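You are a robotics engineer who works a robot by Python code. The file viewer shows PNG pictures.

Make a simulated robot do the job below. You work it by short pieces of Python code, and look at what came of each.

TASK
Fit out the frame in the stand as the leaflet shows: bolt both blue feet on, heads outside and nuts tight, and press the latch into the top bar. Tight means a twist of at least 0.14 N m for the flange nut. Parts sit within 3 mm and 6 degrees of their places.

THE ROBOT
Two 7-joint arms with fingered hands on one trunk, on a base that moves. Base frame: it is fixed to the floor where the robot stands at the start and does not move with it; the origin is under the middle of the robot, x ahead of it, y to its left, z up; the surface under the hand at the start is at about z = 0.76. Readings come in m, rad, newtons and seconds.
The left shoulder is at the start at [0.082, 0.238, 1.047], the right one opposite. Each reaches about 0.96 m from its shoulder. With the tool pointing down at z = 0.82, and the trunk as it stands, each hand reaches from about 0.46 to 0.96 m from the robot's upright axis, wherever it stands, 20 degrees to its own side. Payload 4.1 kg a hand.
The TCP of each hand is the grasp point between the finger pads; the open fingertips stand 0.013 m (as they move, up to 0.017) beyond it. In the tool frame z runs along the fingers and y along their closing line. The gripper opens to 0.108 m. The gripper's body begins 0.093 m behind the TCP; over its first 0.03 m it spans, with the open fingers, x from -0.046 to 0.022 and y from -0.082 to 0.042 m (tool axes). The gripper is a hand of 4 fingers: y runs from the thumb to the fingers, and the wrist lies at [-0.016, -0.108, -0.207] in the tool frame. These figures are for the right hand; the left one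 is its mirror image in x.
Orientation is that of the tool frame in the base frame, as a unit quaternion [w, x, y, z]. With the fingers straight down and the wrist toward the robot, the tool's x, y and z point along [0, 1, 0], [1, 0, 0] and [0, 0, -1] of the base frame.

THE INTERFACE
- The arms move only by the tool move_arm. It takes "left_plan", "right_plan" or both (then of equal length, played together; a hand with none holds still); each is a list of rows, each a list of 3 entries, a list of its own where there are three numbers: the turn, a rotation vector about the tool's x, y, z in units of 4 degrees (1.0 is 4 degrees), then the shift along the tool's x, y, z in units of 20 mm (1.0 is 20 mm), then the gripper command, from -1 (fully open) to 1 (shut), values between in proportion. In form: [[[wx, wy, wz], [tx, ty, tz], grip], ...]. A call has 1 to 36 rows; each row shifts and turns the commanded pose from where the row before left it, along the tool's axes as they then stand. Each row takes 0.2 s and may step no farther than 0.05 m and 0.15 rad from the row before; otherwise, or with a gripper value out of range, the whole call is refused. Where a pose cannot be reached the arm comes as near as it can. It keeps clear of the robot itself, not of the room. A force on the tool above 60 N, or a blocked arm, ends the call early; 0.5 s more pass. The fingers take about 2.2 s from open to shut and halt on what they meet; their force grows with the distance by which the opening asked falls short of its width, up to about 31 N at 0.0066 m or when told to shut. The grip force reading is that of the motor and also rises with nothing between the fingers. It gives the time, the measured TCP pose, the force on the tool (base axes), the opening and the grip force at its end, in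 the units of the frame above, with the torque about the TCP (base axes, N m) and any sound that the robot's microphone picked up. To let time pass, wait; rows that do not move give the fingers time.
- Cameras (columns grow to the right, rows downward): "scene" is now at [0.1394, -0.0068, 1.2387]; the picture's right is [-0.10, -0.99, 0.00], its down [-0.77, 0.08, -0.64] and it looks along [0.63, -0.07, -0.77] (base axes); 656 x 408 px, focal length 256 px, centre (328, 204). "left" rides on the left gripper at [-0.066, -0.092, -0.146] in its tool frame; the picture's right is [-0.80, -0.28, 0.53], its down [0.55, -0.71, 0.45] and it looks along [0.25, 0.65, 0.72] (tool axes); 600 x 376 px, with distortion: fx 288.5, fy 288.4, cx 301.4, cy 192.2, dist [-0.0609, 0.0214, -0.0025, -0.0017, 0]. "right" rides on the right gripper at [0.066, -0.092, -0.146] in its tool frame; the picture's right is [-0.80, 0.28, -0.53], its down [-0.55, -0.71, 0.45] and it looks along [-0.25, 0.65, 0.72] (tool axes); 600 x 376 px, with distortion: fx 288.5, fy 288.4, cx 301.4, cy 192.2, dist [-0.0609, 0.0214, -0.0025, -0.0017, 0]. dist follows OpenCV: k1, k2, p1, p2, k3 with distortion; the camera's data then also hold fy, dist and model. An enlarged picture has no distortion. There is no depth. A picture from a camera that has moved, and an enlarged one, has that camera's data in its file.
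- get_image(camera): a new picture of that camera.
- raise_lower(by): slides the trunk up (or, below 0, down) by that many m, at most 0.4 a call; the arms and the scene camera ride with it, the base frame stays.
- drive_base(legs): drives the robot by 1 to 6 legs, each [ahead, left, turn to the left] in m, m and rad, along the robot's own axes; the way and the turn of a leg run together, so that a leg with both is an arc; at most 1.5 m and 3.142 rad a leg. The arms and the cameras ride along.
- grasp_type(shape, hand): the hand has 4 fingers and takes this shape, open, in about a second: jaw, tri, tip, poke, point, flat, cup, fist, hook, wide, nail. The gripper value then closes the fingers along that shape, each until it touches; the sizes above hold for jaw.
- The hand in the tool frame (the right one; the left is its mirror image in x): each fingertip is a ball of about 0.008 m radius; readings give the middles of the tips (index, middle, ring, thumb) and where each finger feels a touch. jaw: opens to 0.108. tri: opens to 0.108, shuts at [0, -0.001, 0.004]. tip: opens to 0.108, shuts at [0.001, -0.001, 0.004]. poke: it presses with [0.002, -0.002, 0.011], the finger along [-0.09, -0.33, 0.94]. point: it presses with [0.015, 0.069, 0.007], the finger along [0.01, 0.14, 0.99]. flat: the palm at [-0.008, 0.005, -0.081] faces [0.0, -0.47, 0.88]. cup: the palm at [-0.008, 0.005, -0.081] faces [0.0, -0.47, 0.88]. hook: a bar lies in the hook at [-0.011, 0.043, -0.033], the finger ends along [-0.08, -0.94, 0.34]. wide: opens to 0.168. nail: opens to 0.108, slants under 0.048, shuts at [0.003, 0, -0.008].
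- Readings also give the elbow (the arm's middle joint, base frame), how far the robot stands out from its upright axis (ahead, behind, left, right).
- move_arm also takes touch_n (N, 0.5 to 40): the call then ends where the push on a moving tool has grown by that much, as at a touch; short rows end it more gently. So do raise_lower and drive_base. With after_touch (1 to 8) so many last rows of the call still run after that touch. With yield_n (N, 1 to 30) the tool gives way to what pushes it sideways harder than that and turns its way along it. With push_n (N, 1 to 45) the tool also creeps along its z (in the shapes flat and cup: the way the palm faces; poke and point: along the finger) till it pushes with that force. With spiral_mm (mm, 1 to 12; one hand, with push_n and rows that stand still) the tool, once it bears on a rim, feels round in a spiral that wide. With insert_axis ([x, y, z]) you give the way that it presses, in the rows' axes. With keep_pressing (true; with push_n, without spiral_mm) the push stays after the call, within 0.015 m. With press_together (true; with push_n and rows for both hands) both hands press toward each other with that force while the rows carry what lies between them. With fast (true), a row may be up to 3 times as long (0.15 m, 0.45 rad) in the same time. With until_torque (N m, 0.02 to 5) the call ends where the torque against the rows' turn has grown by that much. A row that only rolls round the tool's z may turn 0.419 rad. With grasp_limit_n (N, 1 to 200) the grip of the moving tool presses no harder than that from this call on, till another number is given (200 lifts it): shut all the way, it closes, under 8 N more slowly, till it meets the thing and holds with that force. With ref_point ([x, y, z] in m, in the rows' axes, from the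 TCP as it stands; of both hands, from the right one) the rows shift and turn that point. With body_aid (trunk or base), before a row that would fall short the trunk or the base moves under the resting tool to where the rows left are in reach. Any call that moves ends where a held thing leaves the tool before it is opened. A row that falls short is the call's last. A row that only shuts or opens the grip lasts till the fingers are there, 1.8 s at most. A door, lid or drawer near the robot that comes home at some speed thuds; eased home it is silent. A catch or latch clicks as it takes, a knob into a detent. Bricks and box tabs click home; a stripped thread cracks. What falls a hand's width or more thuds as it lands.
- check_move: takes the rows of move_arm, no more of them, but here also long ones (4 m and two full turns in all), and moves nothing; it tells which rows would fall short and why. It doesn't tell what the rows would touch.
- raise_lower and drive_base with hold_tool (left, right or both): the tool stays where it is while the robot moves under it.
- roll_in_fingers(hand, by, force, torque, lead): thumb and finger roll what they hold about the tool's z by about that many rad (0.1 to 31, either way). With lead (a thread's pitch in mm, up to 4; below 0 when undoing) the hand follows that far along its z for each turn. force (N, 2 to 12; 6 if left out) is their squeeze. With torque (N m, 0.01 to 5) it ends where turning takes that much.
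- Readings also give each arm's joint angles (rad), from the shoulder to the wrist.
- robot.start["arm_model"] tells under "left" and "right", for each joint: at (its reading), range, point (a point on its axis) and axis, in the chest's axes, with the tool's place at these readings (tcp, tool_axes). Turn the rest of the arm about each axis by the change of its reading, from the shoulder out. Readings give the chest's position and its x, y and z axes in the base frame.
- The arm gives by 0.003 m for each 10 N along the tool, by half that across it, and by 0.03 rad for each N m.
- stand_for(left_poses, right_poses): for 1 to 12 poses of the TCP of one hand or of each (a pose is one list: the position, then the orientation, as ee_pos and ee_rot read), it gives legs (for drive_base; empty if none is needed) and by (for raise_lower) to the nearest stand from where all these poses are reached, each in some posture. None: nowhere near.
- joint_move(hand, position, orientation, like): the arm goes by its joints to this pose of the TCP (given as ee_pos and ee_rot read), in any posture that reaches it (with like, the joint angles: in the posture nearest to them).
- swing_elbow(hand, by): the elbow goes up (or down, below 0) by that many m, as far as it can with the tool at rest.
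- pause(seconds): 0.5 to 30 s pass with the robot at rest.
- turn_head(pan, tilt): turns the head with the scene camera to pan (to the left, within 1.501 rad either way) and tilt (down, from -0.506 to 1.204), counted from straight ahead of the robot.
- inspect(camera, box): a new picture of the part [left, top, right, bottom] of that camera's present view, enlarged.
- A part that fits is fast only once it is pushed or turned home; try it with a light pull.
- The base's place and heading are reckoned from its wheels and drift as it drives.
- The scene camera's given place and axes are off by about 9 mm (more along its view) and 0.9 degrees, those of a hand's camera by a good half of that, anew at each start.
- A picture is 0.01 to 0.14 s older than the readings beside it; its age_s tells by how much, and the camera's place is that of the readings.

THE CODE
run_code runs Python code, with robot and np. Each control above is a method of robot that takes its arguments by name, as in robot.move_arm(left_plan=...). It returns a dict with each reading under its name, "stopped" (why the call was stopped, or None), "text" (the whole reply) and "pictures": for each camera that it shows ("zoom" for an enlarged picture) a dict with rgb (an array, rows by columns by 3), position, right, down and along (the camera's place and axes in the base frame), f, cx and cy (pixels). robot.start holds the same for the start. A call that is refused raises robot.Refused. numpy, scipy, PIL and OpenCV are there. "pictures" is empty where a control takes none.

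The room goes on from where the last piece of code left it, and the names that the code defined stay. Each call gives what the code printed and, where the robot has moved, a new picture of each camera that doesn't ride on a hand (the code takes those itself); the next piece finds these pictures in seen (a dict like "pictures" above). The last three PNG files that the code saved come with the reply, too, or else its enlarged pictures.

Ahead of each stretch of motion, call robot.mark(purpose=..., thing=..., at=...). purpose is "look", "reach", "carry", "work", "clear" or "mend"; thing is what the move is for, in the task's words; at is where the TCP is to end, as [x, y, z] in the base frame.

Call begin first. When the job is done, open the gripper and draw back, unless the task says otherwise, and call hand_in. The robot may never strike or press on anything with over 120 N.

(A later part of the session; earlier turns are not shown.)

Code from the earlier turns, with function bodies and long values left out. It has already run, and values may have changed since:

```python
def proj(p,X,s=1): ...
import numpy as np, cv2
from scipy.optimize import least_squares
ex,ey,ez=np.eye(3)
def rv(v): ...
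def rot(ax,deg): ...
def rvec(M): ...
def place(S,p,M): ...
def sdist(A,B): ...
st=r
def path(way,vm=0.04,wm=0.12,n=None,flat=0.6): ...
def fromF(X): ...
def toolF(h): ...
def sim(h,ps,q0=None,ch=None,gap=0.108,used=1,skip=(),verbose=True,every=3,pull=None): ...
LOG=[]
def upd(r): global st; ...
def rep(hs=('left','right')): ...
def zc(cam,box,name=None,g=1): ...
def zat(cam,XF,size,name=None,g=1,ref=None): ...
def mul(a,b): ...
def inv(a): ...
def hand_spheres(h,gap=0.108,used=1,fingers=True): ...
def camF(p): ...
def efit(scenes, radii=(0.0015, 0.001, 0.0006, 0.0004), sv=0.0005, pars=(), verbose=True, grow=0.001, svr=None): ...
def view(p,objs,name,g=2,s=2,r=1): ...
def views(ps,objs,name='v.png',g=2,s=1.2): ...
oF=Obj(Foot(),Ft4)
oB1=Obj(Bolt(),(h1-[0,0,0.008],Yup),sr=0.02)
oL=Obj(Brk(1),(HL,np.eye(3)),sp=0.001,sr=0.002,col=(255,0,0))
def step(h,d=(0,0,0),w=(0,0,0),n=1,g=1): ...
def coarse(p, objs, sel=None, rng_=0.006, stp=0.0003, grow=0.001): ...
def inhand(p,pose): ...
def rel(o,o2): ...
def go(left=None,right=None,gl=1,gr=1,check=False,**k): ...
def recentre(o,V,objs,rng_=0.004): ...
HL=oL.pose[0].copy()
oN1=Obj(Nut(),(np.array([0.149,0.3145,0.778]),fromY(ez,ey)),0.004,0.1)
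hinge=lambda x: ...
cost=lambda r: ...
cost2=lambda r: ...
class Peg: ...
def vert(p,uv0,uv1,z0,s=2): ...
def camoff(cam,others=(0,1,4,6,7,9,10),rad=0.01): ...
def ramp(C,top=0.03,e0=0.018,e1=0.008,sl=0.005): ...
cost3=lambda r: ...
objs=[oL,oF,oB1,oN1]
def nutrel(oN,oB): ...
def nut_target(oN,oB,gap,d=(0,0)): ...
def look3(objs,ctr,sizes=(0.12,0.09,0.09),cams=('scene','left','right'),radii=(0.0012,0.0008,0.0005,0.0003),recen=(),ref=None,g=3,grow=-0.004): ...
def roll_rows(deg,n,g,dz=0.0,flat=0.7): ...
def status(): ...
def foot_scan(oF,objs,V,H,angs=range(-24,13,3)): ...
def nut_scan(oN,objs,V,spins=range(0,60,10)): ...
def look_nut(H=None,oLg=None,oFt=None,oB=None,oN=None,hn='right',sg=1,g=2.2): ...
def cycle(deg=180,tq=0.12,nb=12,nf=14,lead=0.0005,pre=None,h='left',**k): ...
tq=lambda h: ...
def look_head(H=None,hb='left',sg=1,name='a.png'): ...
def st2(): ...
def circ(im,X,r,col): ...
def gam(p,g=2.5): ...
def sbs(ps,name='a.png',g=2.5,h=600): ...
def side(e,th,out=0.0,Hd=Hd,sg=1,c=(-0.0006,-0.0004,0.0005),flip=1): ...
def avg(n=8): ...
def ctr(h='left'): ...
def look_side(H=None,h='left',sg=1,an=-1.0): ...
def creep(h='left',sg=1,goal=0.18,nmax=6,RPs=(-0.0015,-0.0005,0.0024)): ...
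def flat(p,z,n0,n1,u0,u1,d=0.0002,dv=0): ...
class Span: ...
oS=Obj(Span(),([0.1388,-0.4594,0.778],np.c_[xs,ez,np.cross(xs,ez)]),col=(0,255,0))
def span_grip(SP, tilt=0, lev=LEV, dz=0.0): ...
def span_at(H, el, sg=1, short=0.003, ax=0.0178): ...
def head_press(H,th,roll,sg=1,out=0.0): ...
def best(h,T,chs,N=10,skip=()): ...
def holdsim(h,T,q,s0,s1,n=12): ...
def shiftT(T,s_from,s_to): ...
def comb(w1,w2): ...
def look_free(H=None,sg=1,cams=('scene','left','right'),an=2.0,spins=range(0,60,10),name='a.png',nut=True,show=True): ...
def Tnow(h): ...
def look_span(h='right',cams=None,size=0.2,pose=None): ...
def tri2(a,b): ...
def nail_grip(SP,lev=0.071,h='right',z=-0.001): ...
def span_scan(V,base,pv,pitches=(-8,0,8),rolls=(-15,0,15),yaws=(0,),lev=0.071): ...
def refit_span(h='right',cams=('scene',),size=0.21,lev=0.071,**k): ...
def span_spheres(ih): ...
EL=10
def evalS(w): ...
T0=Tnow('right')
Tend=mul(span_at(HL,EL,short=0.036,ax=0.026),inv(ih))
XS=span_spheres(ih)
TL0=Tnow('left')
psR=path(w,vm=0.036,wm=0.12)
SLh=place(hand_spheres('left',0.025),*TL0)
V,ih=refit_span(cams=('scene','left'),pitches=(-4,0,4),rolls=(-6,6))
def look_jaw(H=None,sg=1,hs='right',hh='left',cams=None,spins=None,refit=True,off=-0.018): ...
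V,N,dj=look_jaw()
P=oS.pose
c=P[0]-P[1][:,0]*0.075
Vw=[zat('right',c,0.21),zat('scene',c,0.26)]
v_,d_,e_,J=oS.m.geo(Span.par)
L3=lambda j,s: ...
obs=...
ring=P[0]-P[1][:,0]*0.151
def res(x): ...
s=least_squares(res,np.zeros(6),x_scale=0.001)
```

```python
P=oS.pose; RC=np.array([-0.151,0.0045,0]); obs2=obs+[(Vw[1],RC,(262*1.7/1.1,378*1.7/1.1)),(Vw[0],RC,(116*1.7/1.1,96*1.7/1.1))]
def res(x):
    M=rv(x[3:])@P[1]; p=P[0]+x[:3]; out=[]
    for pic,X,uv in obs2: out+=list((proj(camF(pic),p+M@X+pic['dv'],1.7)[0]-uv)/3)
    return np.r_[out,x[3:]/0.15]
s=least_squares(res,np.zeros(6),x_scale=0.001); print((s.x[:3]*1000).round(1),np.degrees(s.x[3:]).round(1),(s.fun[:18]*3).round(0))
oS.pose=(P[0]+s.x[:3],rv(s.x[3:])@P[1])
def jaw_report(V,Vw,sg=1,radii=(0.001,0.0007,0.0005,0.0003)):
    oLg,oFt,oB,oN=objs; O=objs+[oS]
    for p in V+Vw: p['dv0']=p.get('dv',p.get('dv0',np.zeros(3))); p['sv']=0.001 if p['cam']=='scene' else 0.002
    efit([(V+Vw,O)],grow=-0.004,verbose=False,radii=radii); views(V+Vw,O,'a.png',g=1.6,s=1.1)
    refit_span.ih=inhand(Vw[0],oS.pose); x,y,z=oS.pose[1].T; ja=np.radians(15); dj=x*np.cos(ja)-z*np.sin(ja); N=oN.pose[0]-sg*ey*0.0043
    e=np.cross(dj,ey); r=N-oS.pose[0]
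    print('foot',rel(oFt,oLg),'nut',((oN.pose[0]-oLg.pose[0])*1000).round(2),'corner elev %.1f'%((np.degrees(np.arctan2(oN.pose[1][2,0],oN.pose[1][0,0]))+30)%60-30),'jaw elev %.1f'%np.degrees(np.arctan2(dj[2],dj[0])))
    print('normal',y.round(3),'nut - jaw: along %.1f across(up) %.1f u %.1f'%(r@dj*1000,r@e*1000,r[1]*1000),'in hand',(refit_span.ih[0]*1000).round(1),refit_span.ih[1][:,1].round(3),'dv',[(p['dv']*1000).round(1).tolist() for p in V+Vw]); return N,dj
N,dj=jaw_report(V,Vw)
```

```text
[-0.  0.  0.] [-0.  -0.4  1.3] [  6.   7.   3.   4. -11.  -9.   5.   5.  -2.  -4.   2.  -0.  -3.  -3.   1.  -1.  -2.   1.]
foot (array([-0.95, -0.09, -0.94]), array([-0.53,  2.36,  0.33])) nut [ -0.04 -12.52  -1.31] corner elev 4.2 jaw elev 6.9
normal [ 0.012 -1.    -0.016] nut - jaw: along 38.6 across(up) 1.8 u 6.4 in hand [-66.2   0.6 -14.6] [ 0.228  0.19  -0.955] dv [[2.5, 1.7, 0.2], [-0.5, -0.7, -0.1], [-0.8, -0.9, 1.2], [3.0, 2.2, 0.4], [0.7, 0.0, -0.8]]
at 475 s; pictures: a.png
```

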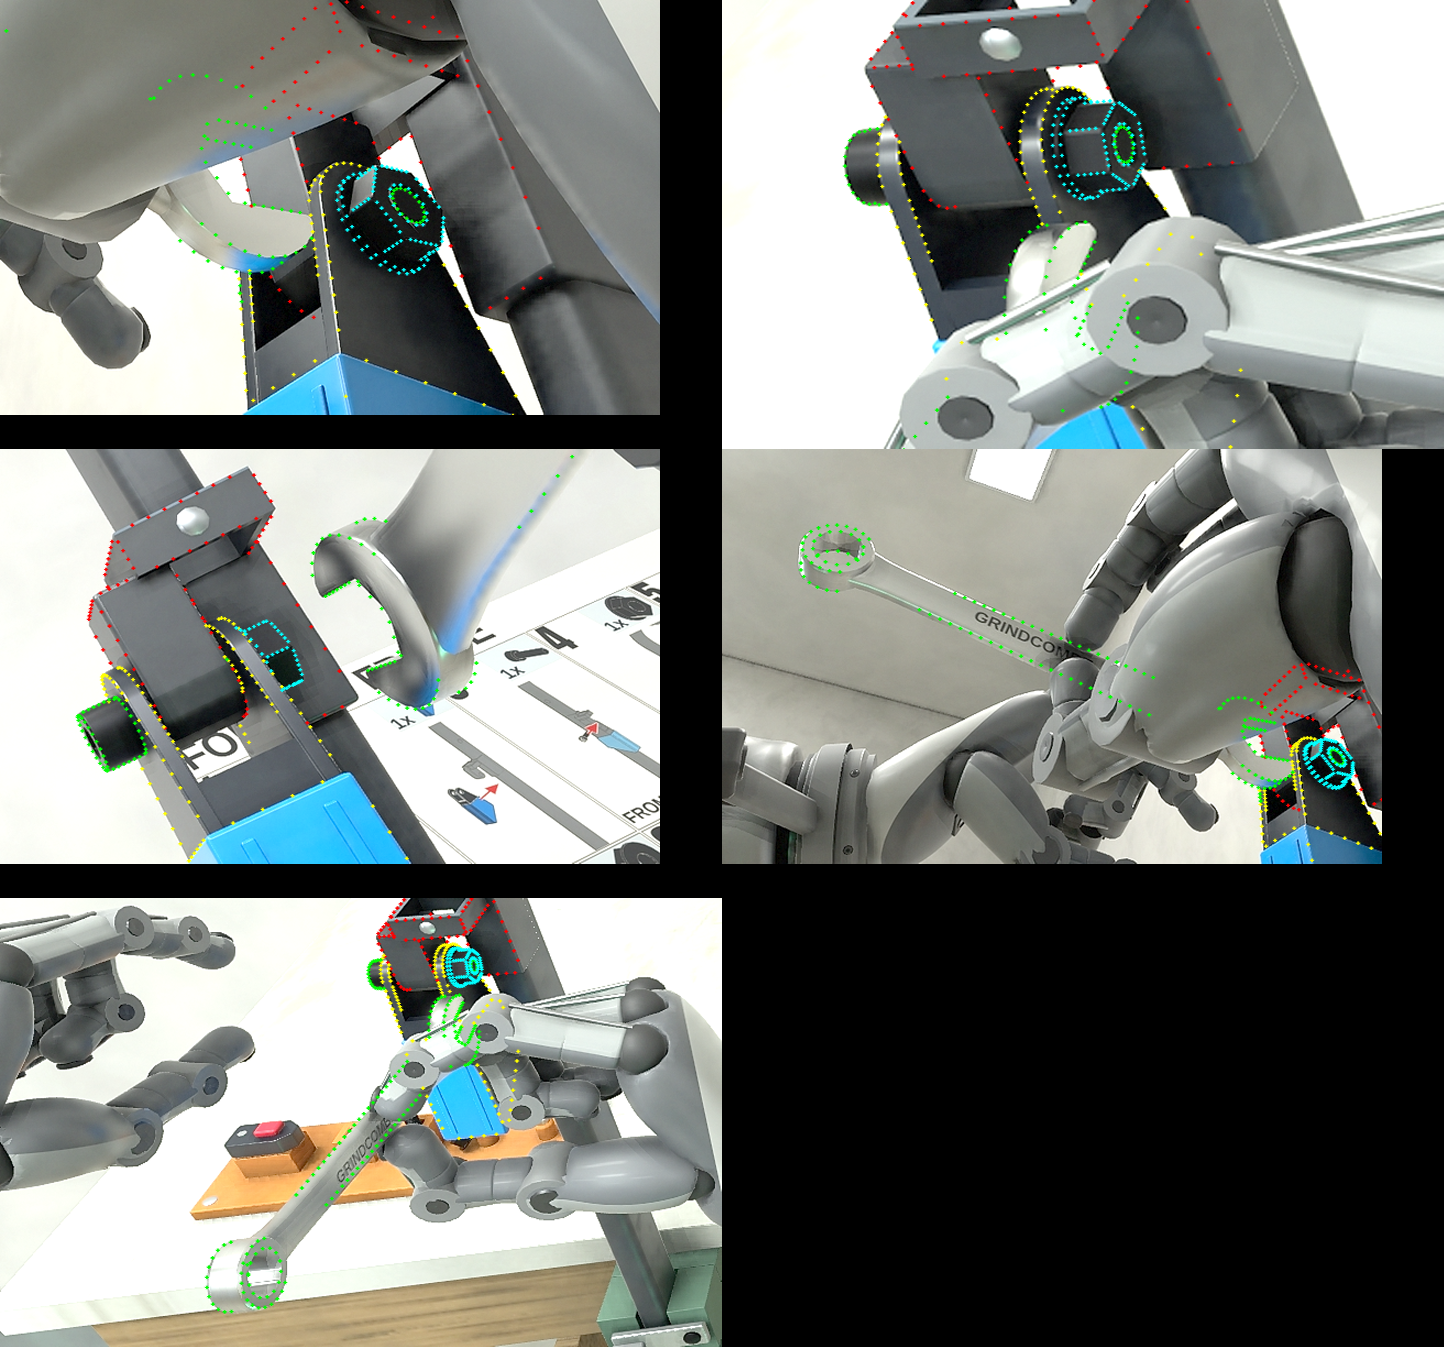

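```python
def jaw_move(short,ax=0.0052,sg=1,hs='right',n=4,d_el=0.0):
    oLg,oFt,oB,oN=objs; ce=(np.degrees(np.arctan2(oN.pose[1][2,0],oN.pose[1][0,0]))-jaw_move.ref+30)%60-30+jaw_move.ref+d_el
    P=span_at(np.zeros(3),15-ce if sg==1 else -15-ce,sg,short,0.0); P=(P[0]+[0,0,0.0015]+oN.pose[0]-sg*ey*ax,P[1])
    M=toolF(hs)[1]; ihp=refit_span.ih[0]; d=P[0]-oS.pose[0]; w=rvec(P[1]@oS.pose[1].T); print('move',(d*1000).round(1),np.degrees(w).round(1))
    T0=mul(oS.pose,inv(refit_span.ih)); T1=mul(P,inv(refit_span.ih)); return T0,path([T0,T1],n=n),P
jaw_move.ref=0
robot.mark(purpose='work',thing='left nut',at=fromF(mul(span_at(HL,EL),inv(refit_span.ih))[0]).tolist())
T0,ps,P=jaw_move(0.017); r=go(right=(T0,ps),gr=1); st2(); oS.pose=P
def look_jaw2(H=None,sg=1,hs='right',hh='left',sizes=(0.09,0.10,0.09),radii=(0.0015,0.001,0.0007,0.0005,0.0003)):
    H=HL if H is None else H; oLg,oFt,oB,oN=objs; O=objs+[oS]; c=oS.pose[0]-oS.pose[1][:,0]*0.075; cj=(H+[0,-0.012*sg,0]+oS.pose[0])/2
    Vw=[zat(hs,c,0.21),zat('scene',c,0.26)]; V=[zat(k,cj,s_) for k,s_ in zip((hs,'scene',hh),sizes) if s_]
    for p in V: p['sv']=0.002; p['dv0'],sc=coarse(p,O,[oLg,oFt],rng_=0.005)
    for q in Vw: q['dv0']=[p['dv0'] for p in V if p['cam']==q['cam']][0]
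    print('recentre',(recentre(oS,V,O,0.003)*1000).round(1)); N,dj=jaw_report(V,Vw,sg,radii); return V,Vw
V,Vw=look_jaw2()
```

```text
move [21.1  5.5  5.2] [-0.9  2.6 -0.7]
left gap 0.0254 grip 0.1 F [-0.4 -1.1  0.2] T [-0.025  0.014 -0.02 ] touch None
right gap 0.0044 grip 8.5 F [-0.1  0.1 -1.2] T [ 0.016  0.015 -0.01 ] touch [[-0.0021, 0.0059, 0.0004], None, None, [-0.0001, -0.0068, -0.0019]]
476.4 None []
recentre [-1.5 -0.4  0.8]
foot (array([-0.95, -0.12, -0.93]), array([-0.59,  2.32,  0.22])) nut [ -0.1  -12.54  -1.4 ] corner elev 4.0 jaw elev 4.4
normal [ 0.005 -1.     0.006] nut - jaw: along 18.7 across(up) -1.1 u 1.5 in hand [-66.3   0.6 -14.7] [ 0.229  0.197 -0.953] dv [[2.2, 0.6, 0.2], [-0.6, -0.4, -0.1], [-1.0, -0.9, 1.5], [2.4, 0.9, 0.2], [0.5, 0.2, -0.7]]
at 476 s; pictures: scene, a.png
```

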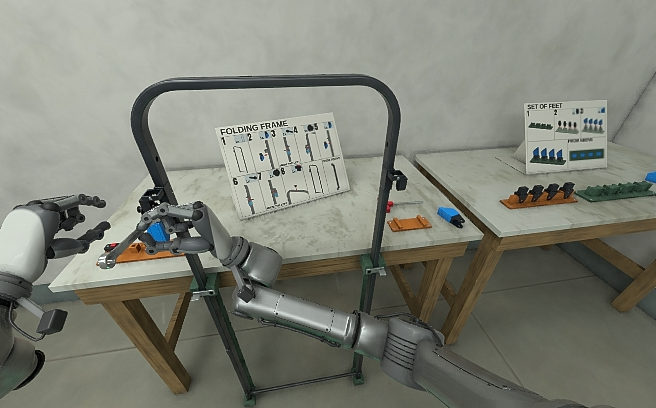

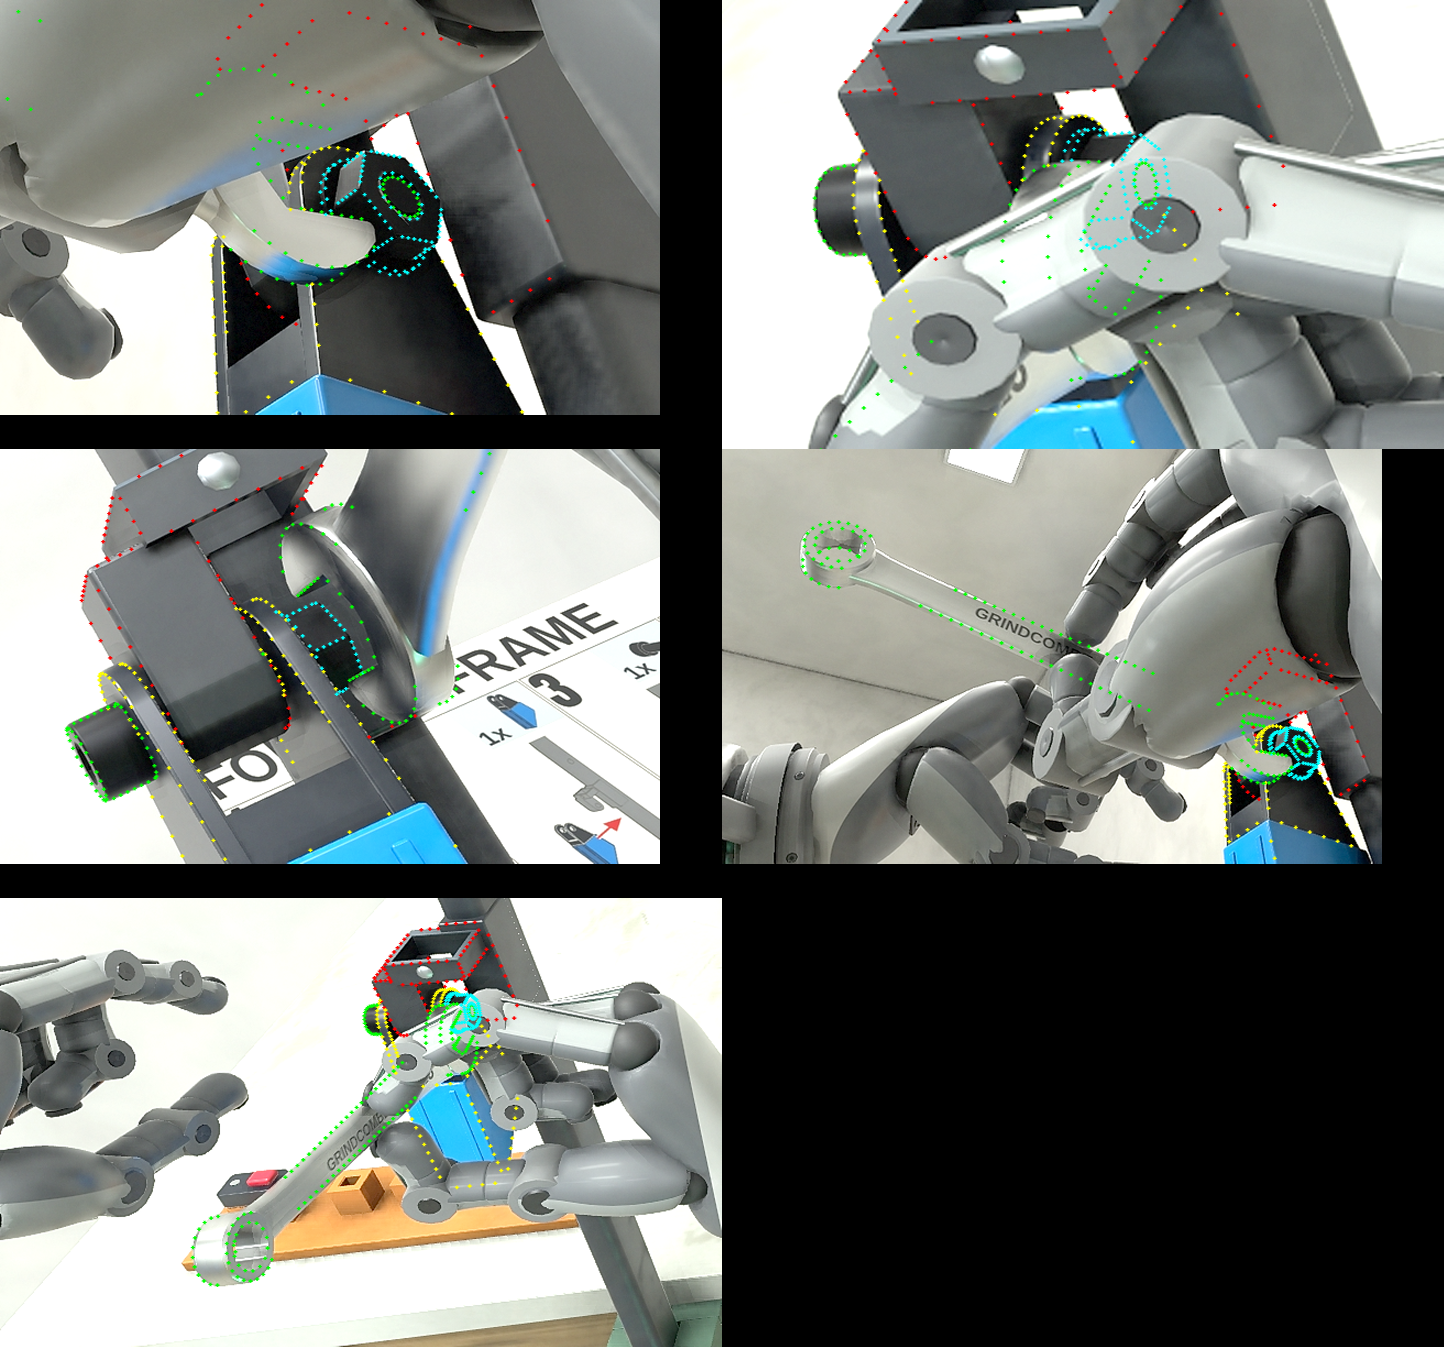

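```python
T0,ps1,P1=jaw_move(0.0155,n=2); _,_,P2=jaw_move(0.0033); up=np.array([0,0,0.0002])
T1=(ps1[-1][0]+up,ps1[-1][1]); T2=mul(P2,inv(refit_span.ih)); T2=(T2[0]+up,T2[1])
ps=[T1]+path([T1,T2],n=4); r=go(right=(T0,ps),gr=1,touch_n=3.0); st2(); oS.pose=P2 if not st['stopped'] else P1
V,Vw=look_jaw2()
```

```text
move [ 3.2  0.6 -0.7] [ 0.3  0.4 -0.3]
move [15.4  0.6  0.1] [ 0.3  0.4 -0.3]
left gap 0.0254 grip 0.1 F [-0.2  0.9 -0.2] T [-0.007 -0.012 -0.03 ] touch None
right gap 0.0043 grip 9.3 F [-0.7 -0.  -0.6] T [ 0.021 -0.036  0.02 ] touch [[-0.0023, 0.007, -0.0002], None, None, [0.0005, -0.0057, -0.0022]]
477.9 stopped in row 5 (right hand): the force on the tool changed by as much as was asked; the commanded pose now lies on the row's line, as far along as the tool got []
recentre [3.8 0.1 0.4]
foot (array([-0.91, -0.39,  0.09]), array([-0.58,  3.55,  4.04])) nut [  0.28 -13.22  -0.6 ] corner elev 3.7 jaw elev 4.5
normal [ 0.003 -1.     0.029] nut - jaw: along 11.9 across(up) -0.3 u 0.8 in hand [-64.5   1.2 -15. ] [ 0.225  0.223 -0.948] dv [[2.2, 1.2, -1.1], [-0.3, -0.2, -0.0], [-1.3, -0.8, 2.0], [2.2, 1.3, -1.2], [-0.4, -0.3, 0.1]]
at 478 s; pictures: scene, a.png
```

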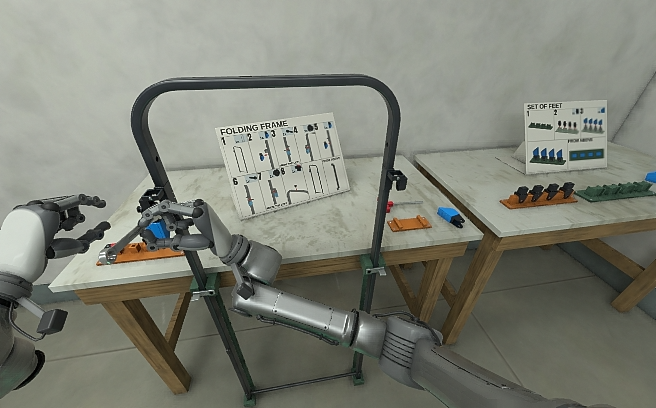

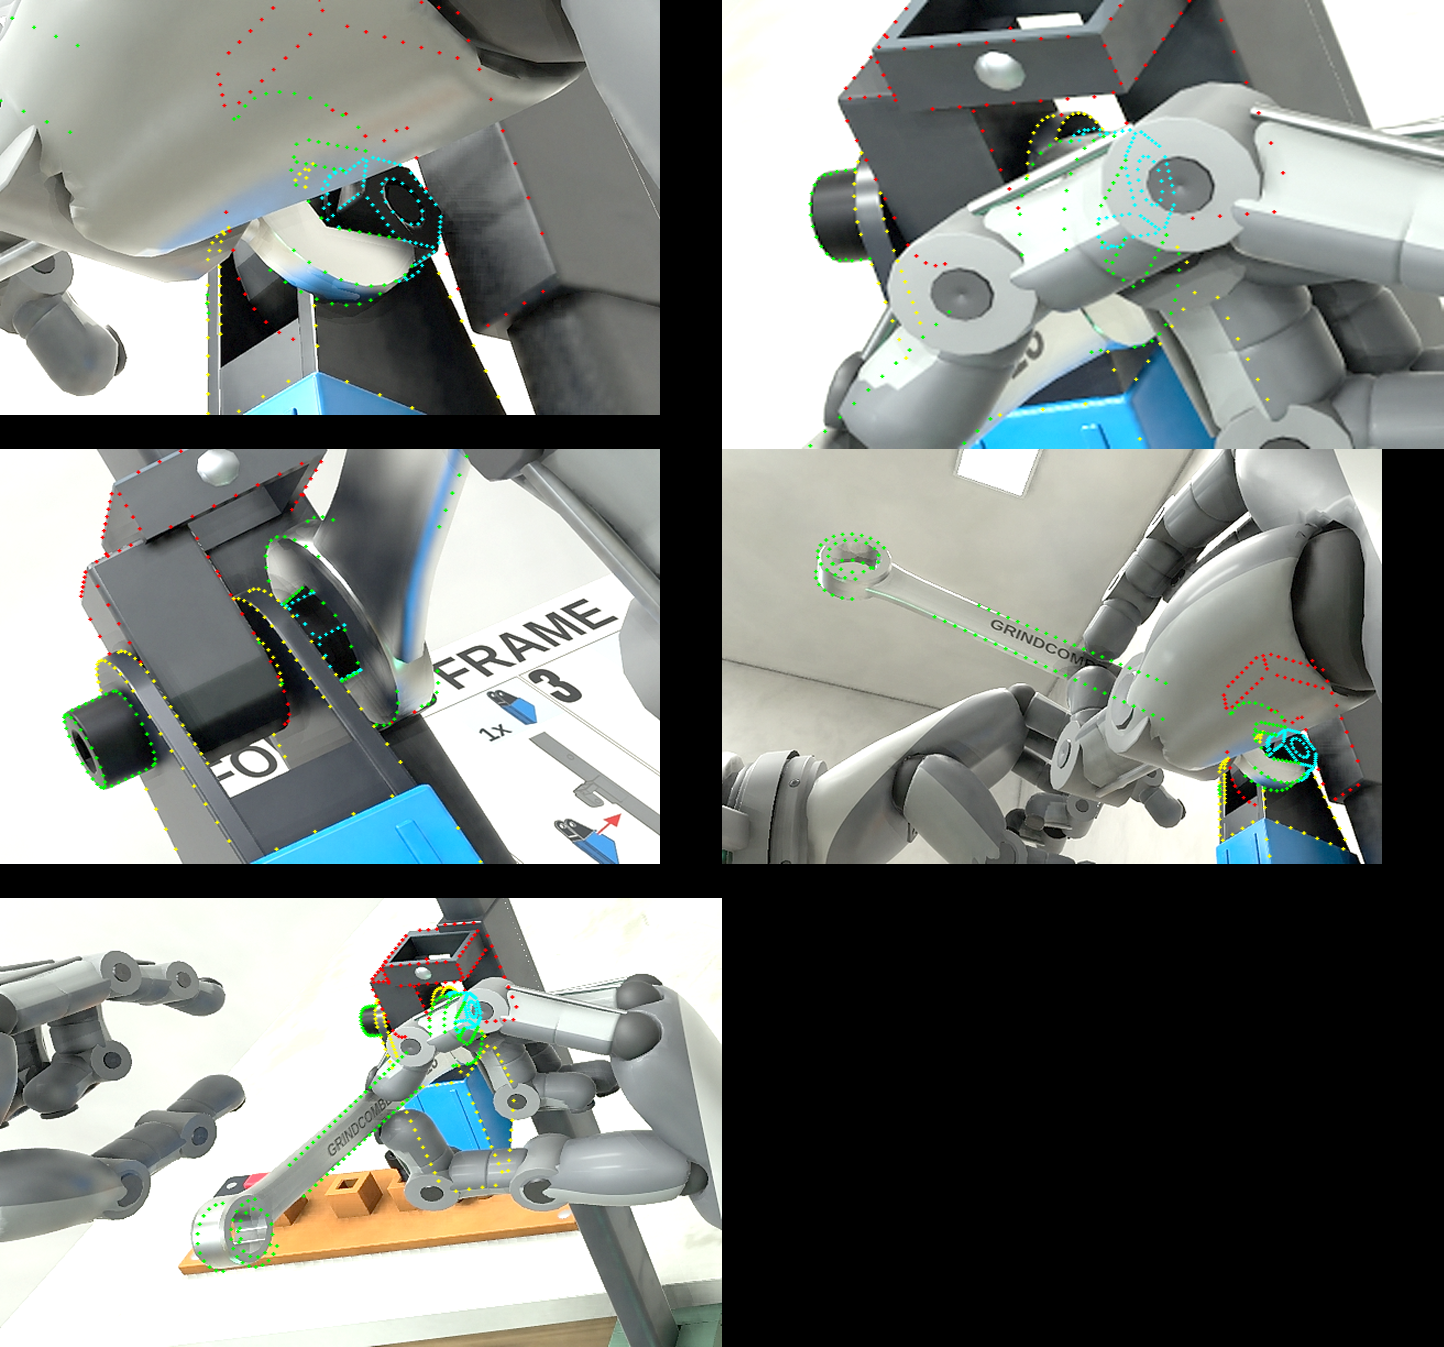

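```python
Nn=oN1.pose[0]-ey*0.004
pl=zat('left',Nn,0.045); pr=zat('right',Nn+[-0.003,0,-0.003],0.045)
sbs([pl],'a.png',2.2,750); sbs([pr],'b.png',2.2,750); print(st['right_fingertips'],toolF('right')[0],(Tnow('right')[0]-V[0]['dv']),T2[0])
```

```text
[[0.0028, 0.0097, -0.0072], [-0.0088, -0.002, -0.063], [-0.0262, -0.005, -0.0711], [0.0016, -0.01, -0.0092]] [-0.0744  0.2342  1.0063] [-0.0753  0.2341  1.0069] [-0.0688  0.2334  1.0077]
at 478 s; pictures: a.png, b.png
```

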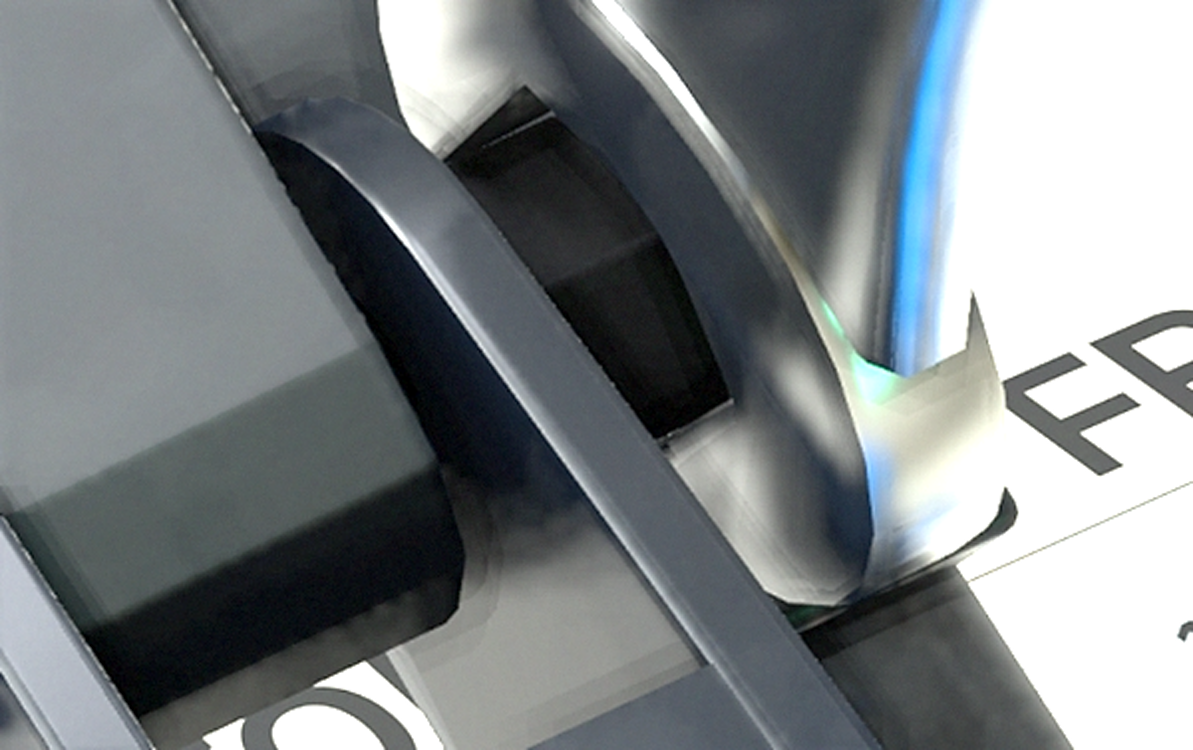

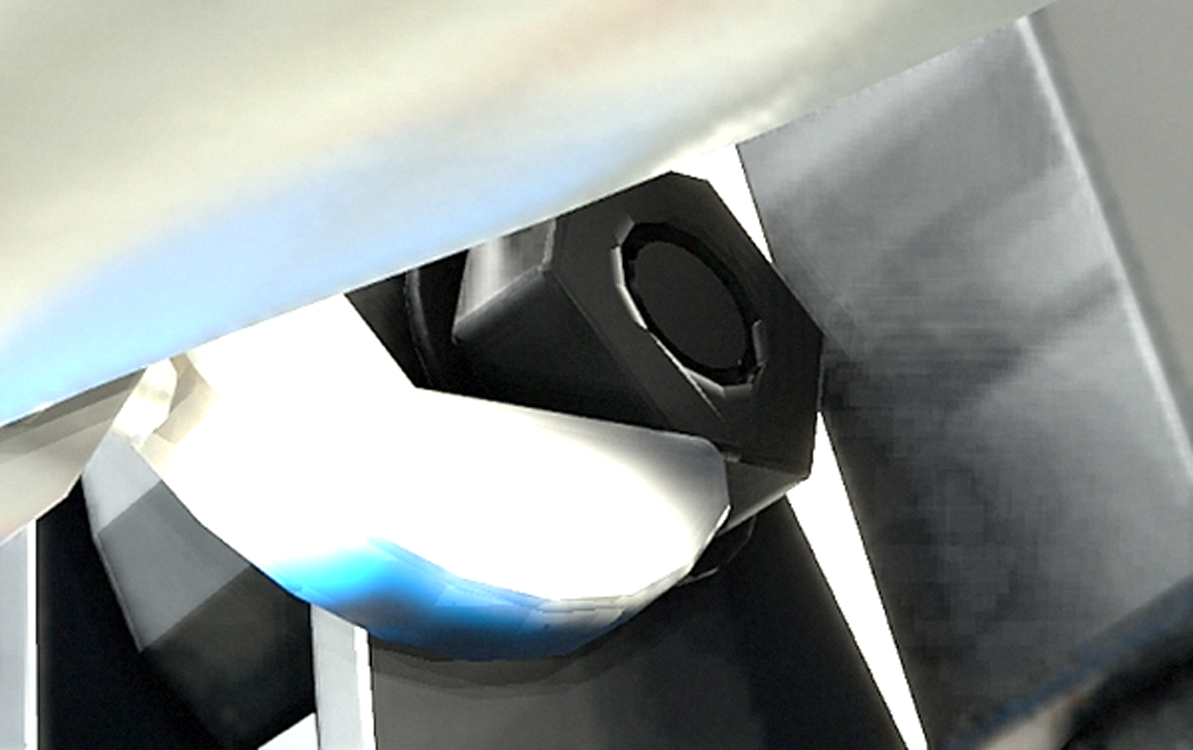

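```python
dj=np.array([np.cos(np.radians(4.2)),0,np.sin(np.radians(4.2))]); RJ=refit_span.ih[0].tolist()
rows=step('right',-dj*0.002+[0,-0.0009,-0.0007],n=1,g=1)
for a in (1.5,-3,3,-1.5): rows+=step('right',dj*0.0022,ey*np.radians(a),n=1,g=1)
rows+=step('right',dj*0.0012,n=1,g=1)
upd(robot.move_arm(right_plan=rows,ref_point=RJ,touch_n=3.0)); st2()
oS.pose=(oS.pose[0]+(dj*0.007 if not st['stopped'] else 0)+[0,-0.0009,-0.0007],oS.pose[1]); V,Vw=look_jaw2()
pl=zat('left',Nn,0.045); pr=zat('right',Nn+[-0.003,0,-0.003],0.045); sbs([pl,pr],'b.png',2.2,450)
```

```text
left gap 0.0254 grip 0.0 F [-0.6 -0.2 -0.5] T [ 0.034 -0.011  0.01 ] touch None
right gap 0.0043 grip 9.1 F [-1.4 -0.3  0. ] T [ 0.007  0.012 -0.03 ] touch [[-0.002, 0.0066, 0.0], None, None, [0.0017, -0.0055, -0.002]]
479.4 stopped in row 5 (right hand): the force on the tool changed by as much as was asked; the commanded pose now lies on the row's line, as far along as the tool got []
recentre [ 0.9 -0.8  1. ]
foot (array([-0.81, -0.15,  0.54]), array([-0.95,  3.73,  6.07])) nut [  1.15 -12.34   0.17] corner elev 2.3 jaw elev 4.9
normal [-0.    -0.999  0.037] nut - jaw: along 12.3 across(up) 0.1 u 2.3 in hand [-64.3   1.9 -14.8] [ 0.232  0.23  -0.945] dv [[1.6, 1.3, -0.3], [-0.5, -0.4, 0.1], [-1.2, -0.6, 1.6], [2.4, 2.3, 0.2], [-0.7, -0.4, 0.2]]
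at 479 s; pictures: scene, a.png, b.png
```

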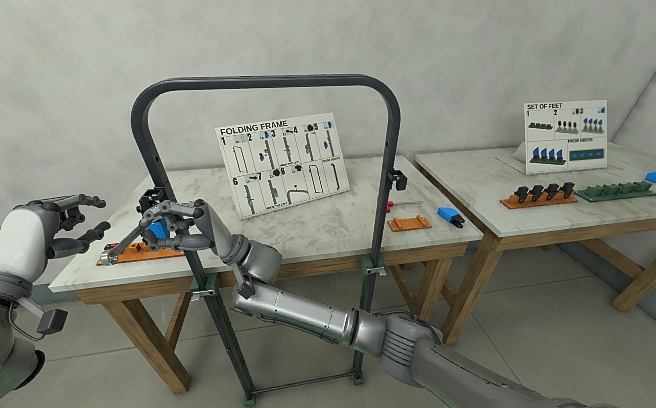

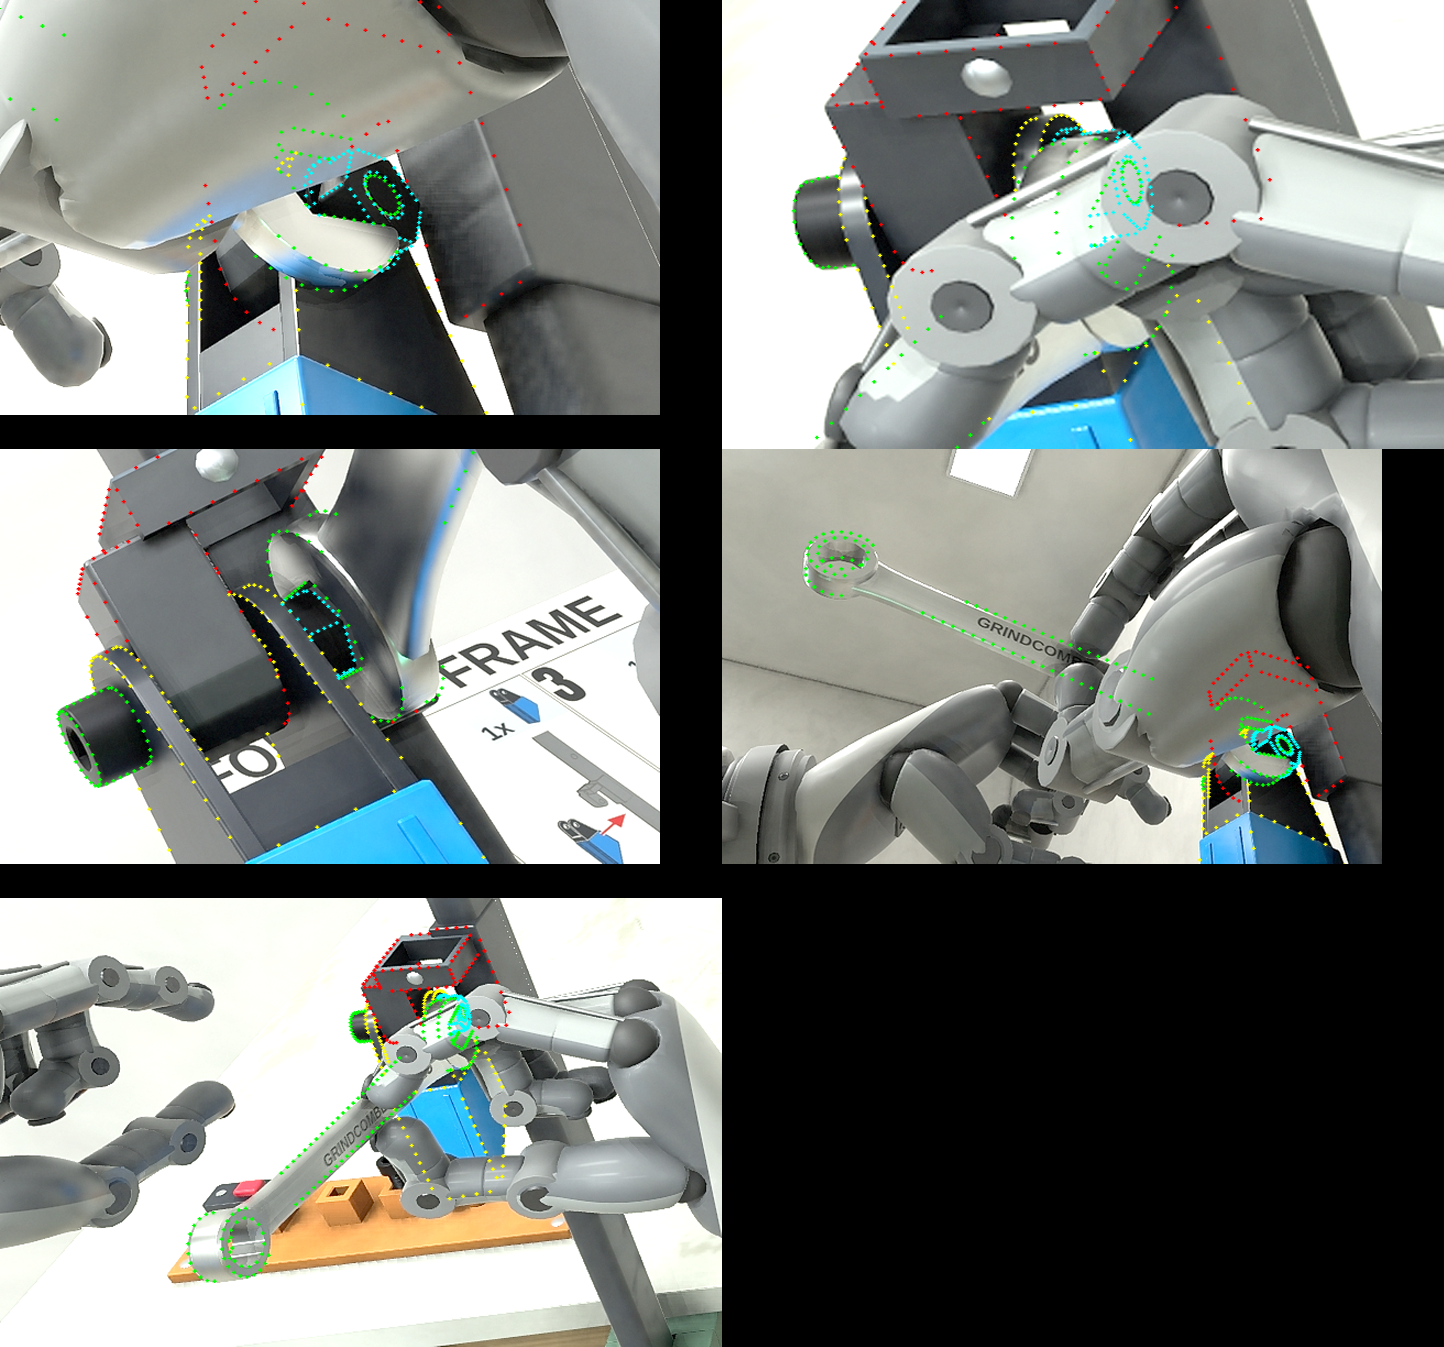

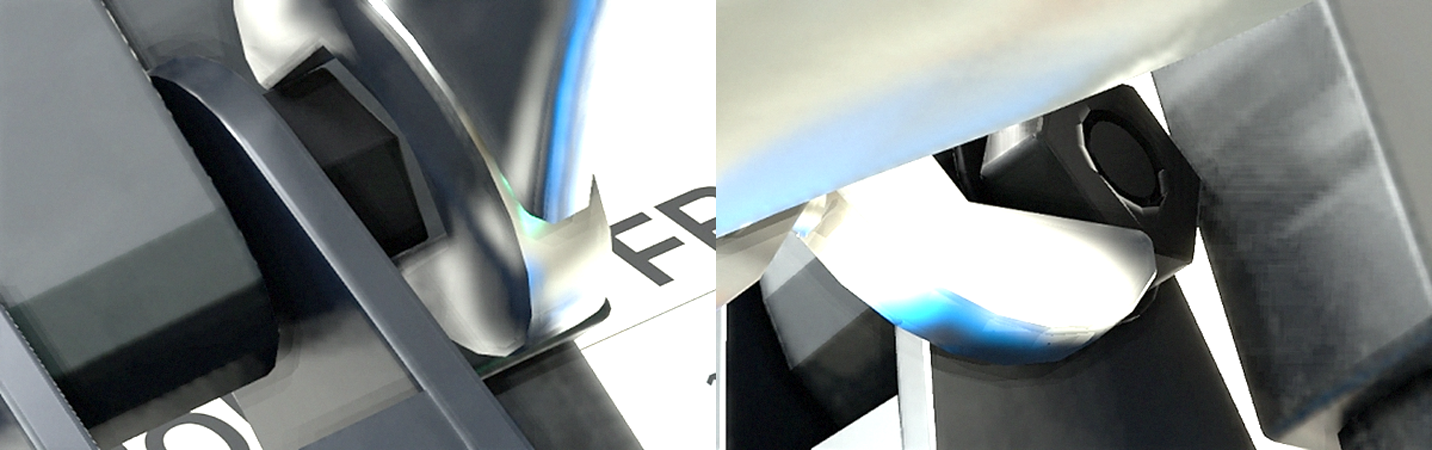

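```python
for l in LOG:
    for h in ('left','right'):
        t=l.get(h+'_touch')
        if t and t[0] is not None and t[3] is not None and l[h+'_shape']=='tip' and l['t']<260:
            a,b=np.array(t[0]),np.array(t[3]); f=np.array(l[h+'_fingertips']); 
            print(l['t'],h,'touch sep %.1f'%(np.linalg.norm(a-b)*1000),'tips %.1f'%(np.linalg.norm(f[0]-f[3])*1000),'gap',l[h+'_finger_gap'],'F',l[h+'_grip_force'],'z',a[2],b[2])
```

```text
81.8 left touch sep 38.2 tips 48.4 gap 0.0323 F 18.1 z 0.0038 0.0035
89.1 left touch sep 37.4 tips 48.4 gap 0.0312 F 17.5 z 0.0045 0.0036
93.8 left touch sep 38.1 tips 48.4 gap 0.032 F 17.7 z 0.0039 0.0026
95.2 left touch sep 38.6 tips 48.4 gap 0.0321 F 17.9 z 0.0042 0.0031
102.3 left touch sep 38.3 tips 47.8 gap 0.0323 F 18.2 z 0.0037 0.0031
104.2 left touch sep 39.5 tips 47.8 gap 0.0321 F 18.0 z 0.0039 0.0036
105.9 left touch sep 39.5 tips 47.8 gap 0.0323 F 18.0 z 0.0037 0.0028
122.8 left touch sep 12.1 tips 24.1 gap 0.0089 F 5.8 z 0.0048 0.0026
124.3 left touch sep 12.5 tips 23.3 gap 0.0074 F 7.7 z 0.0038 0.0028
129.3 left touch sep 11.6 tips 23.3 gap 0.0074 F 7.1 z 0.0044 0.0031
131.2 left touch sep 11.8 tips 23.3 gap 0.0074 F 6.4 z 0.0041 0.0026
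132.5 left touch sep 11.7 tips 23.3 gap 0.0074 F 6.6 z 0.0044 0.0026
133.6 left touch sep 12.8 tips 23.3 gap 0.0074 F 7.4 z 0.0043 0.0024
136.2 left touch sep 14.7 tips 23.3 gap 0.0082 F 7.1 z 0.0051 0.003
160.0 right touch sep 14.3 tips 25.9 gap 0.0096 F 7.4 z 0.0045 0.004
161.3 right touch sep 13.8 tips 26.2 gap 0.0092 F 7.0 z 0.0055 0.0043
167.3 right touch sep 13.9 tips 23.3 gap 0.0081 F 7.0 z 0.0052 0.0039
169.2 right touch sep 13.3 tips 24.2 gap 0.0082 F 7.8 z 0.0049 0.0044
171.5 right touch sep 14.4 tips 24.2 gap 0.0082 F 7.1 z 0.0049 0.0039
173.0 right touch sep 13.8 tips 24.6 gap 0.01 F 7.0 z 0.0055 0.0038
174.9 right touch sep 12.5 tips 25.0 gap 0.01 F 6.9 z 0.0042 0.0024
211.1 right touch sep 13.8 tips 23.7 gap 0.0104 F 7.3 z 0.0036 0.0028
213.0 right touch sep 13.7 tips 24.5 gap 0.0105 F 3.1 z 0.0041 0.0044
214.2 right touch sep 13.7 tips 24.5 gap 0.0104 F 2.9 z 0.0048 0.0044
218.1 right touch sep 12.5 tips 26.3 gap 0.0098 F 3.3 z 0.0038 0.0038
220.3 right touch sep 14.8 tips 25.1 gap 0.0086 F 3.9 z 0.004 0.0027
224.8 right touch sep 14.0 tips 23.0 gap 0.0096 F 3.6 z 0.0039 0.0018
228.3 right touch sep 14.4 tips 23.8 gap 0.0095 F 9.0 z 0.004 0.0041
234.2 right touch sep 16.3 tips 24.6 gap 0.0096 F 3.7 z 0.0053 0.003
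237.6 right touch sep 13.9 tips 24.2 gap 0.0082 F 7.7 z 0.0036 0.0041
242.8 right touch sep 15.1 tips 24.4 gap 0.0093 F 8.5 z 0.0046 0.0045
246.2 right touch sep 13.3 tips 24.4 gap 0.0098 F 6.8 z 0.0033 0.0037
248.1 right touch sep 18.0 tips 23.0 gap 0.0082 F 9.1 z 0.006 0.0032
at 479 s; pictures: none, as the robot has not moved
```

```python
robot.mark(purpose='mend',thing='left nut',at=fromF(mul(span_at(HL,-19),inv(refit_span.ih))[0]).tolist())
NR=oL.pose[0]+[0.0,-0.0125-0.0052,-0.0012]; ihs=(np.array([-0.0655,0.0012,-0.0147]),refit_span.ih[1])
def jawT(je,short,C=None):
    P=span_at(np.zeros(3),15-je,1,short,0.0); P=(P[0]+[0,0,0.0015]+(NR if C is None else C),P[1]); return mul(P,inv(ihs)),P
T0=mul(oS.pose,inv(refit_span.ih)); T0=(T0[0]+dj*0.0005,T0[1])
ps=[jawT(4.5,0.0165)[0]]+path([jawT(4.5,0.0165)[0],jawT(19,0.0165)[0],jawT(34,0.0165)[0]],n=6); sim('right',ps,gap=0.01,skip=('footL','brL'),every=50)
r=go(right=(T0,ps),gr=1,check=True); st2(); oS.pose=jawT(34,0.0165)[1]
oF.pose=(oL.pose[0]+[-0.0009,-0.0001,-0.0009],rot(ey,2.4)); oB1.pose=(oL.pose[0]+[-0.0003,0.0122,-0.0013],np.eye(3)); oN1.pose=(oL.pose[0]+[0,-0.0125,-0.0013],rot(ey,-4)@np.diag([1,-1,-1.]))
V,Vw=look_jaw2()
```

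```text
0 [-0.081  0.233  1.006] [ 0.79  0.02 -0.98  1.43  0.3   0.8   0.86] e0.000 m0.42 (0.084, 'table') (0.048, 'legL') b0.18 [-0.25 -0.2   0.78]
6 [-0.076  0.233  0.964] [ 1.02  0.01 -1.1   1.01  0.15  1.31  0.7 ] e0.000 m0.42 (0.025, 'table') (0.044, 'legL') b0.21 [-0.2  -0.18  0.85]
right rows 7 min margin 0.42 arm (0.025, 'table') hand (0.044, 'legL') err 0.0000
every row is in reach
left gap 0.0254 grip 0.2 F [-0.3  0.  -0.1] T [ 0.006 -0.019  0.   ] touch None
right gap 0.0054 grip 8.9 F [ 0.5 -0.3 -0.9] T [ 0.014  0.025 -0.01 ] touch [[-0.0017, 0.0071, 0.0003], None, None, [0.0011, -0.0063, -0.0032]]
481.3 None []
recentre [-1.9 -0.5  0.2]
foot (array([-0.73,  0.43, -1.  ]), array([-0.54,  2.26,  0.22])) nut [  0.18 -12.17  -1.27] corner elev 4.6 jaw elev 34.6
normal [ 0.005 -0.999  0.043] nut - jaw: along 18.2 across(up) -1.0 u 1.2 in hand [-64.7   2.2 -13. ] [ 0.212  0.268 -0.94 ] dv [[1.7, 2.0, -0.6], [-0.6, -0.5, 0.1], [-1.4, -0.5, 1.4], [1.7, 2.0, -0.7], [-0.1, -0.1, -0.2]]
at 481 s; pictures: scene, a.png
```

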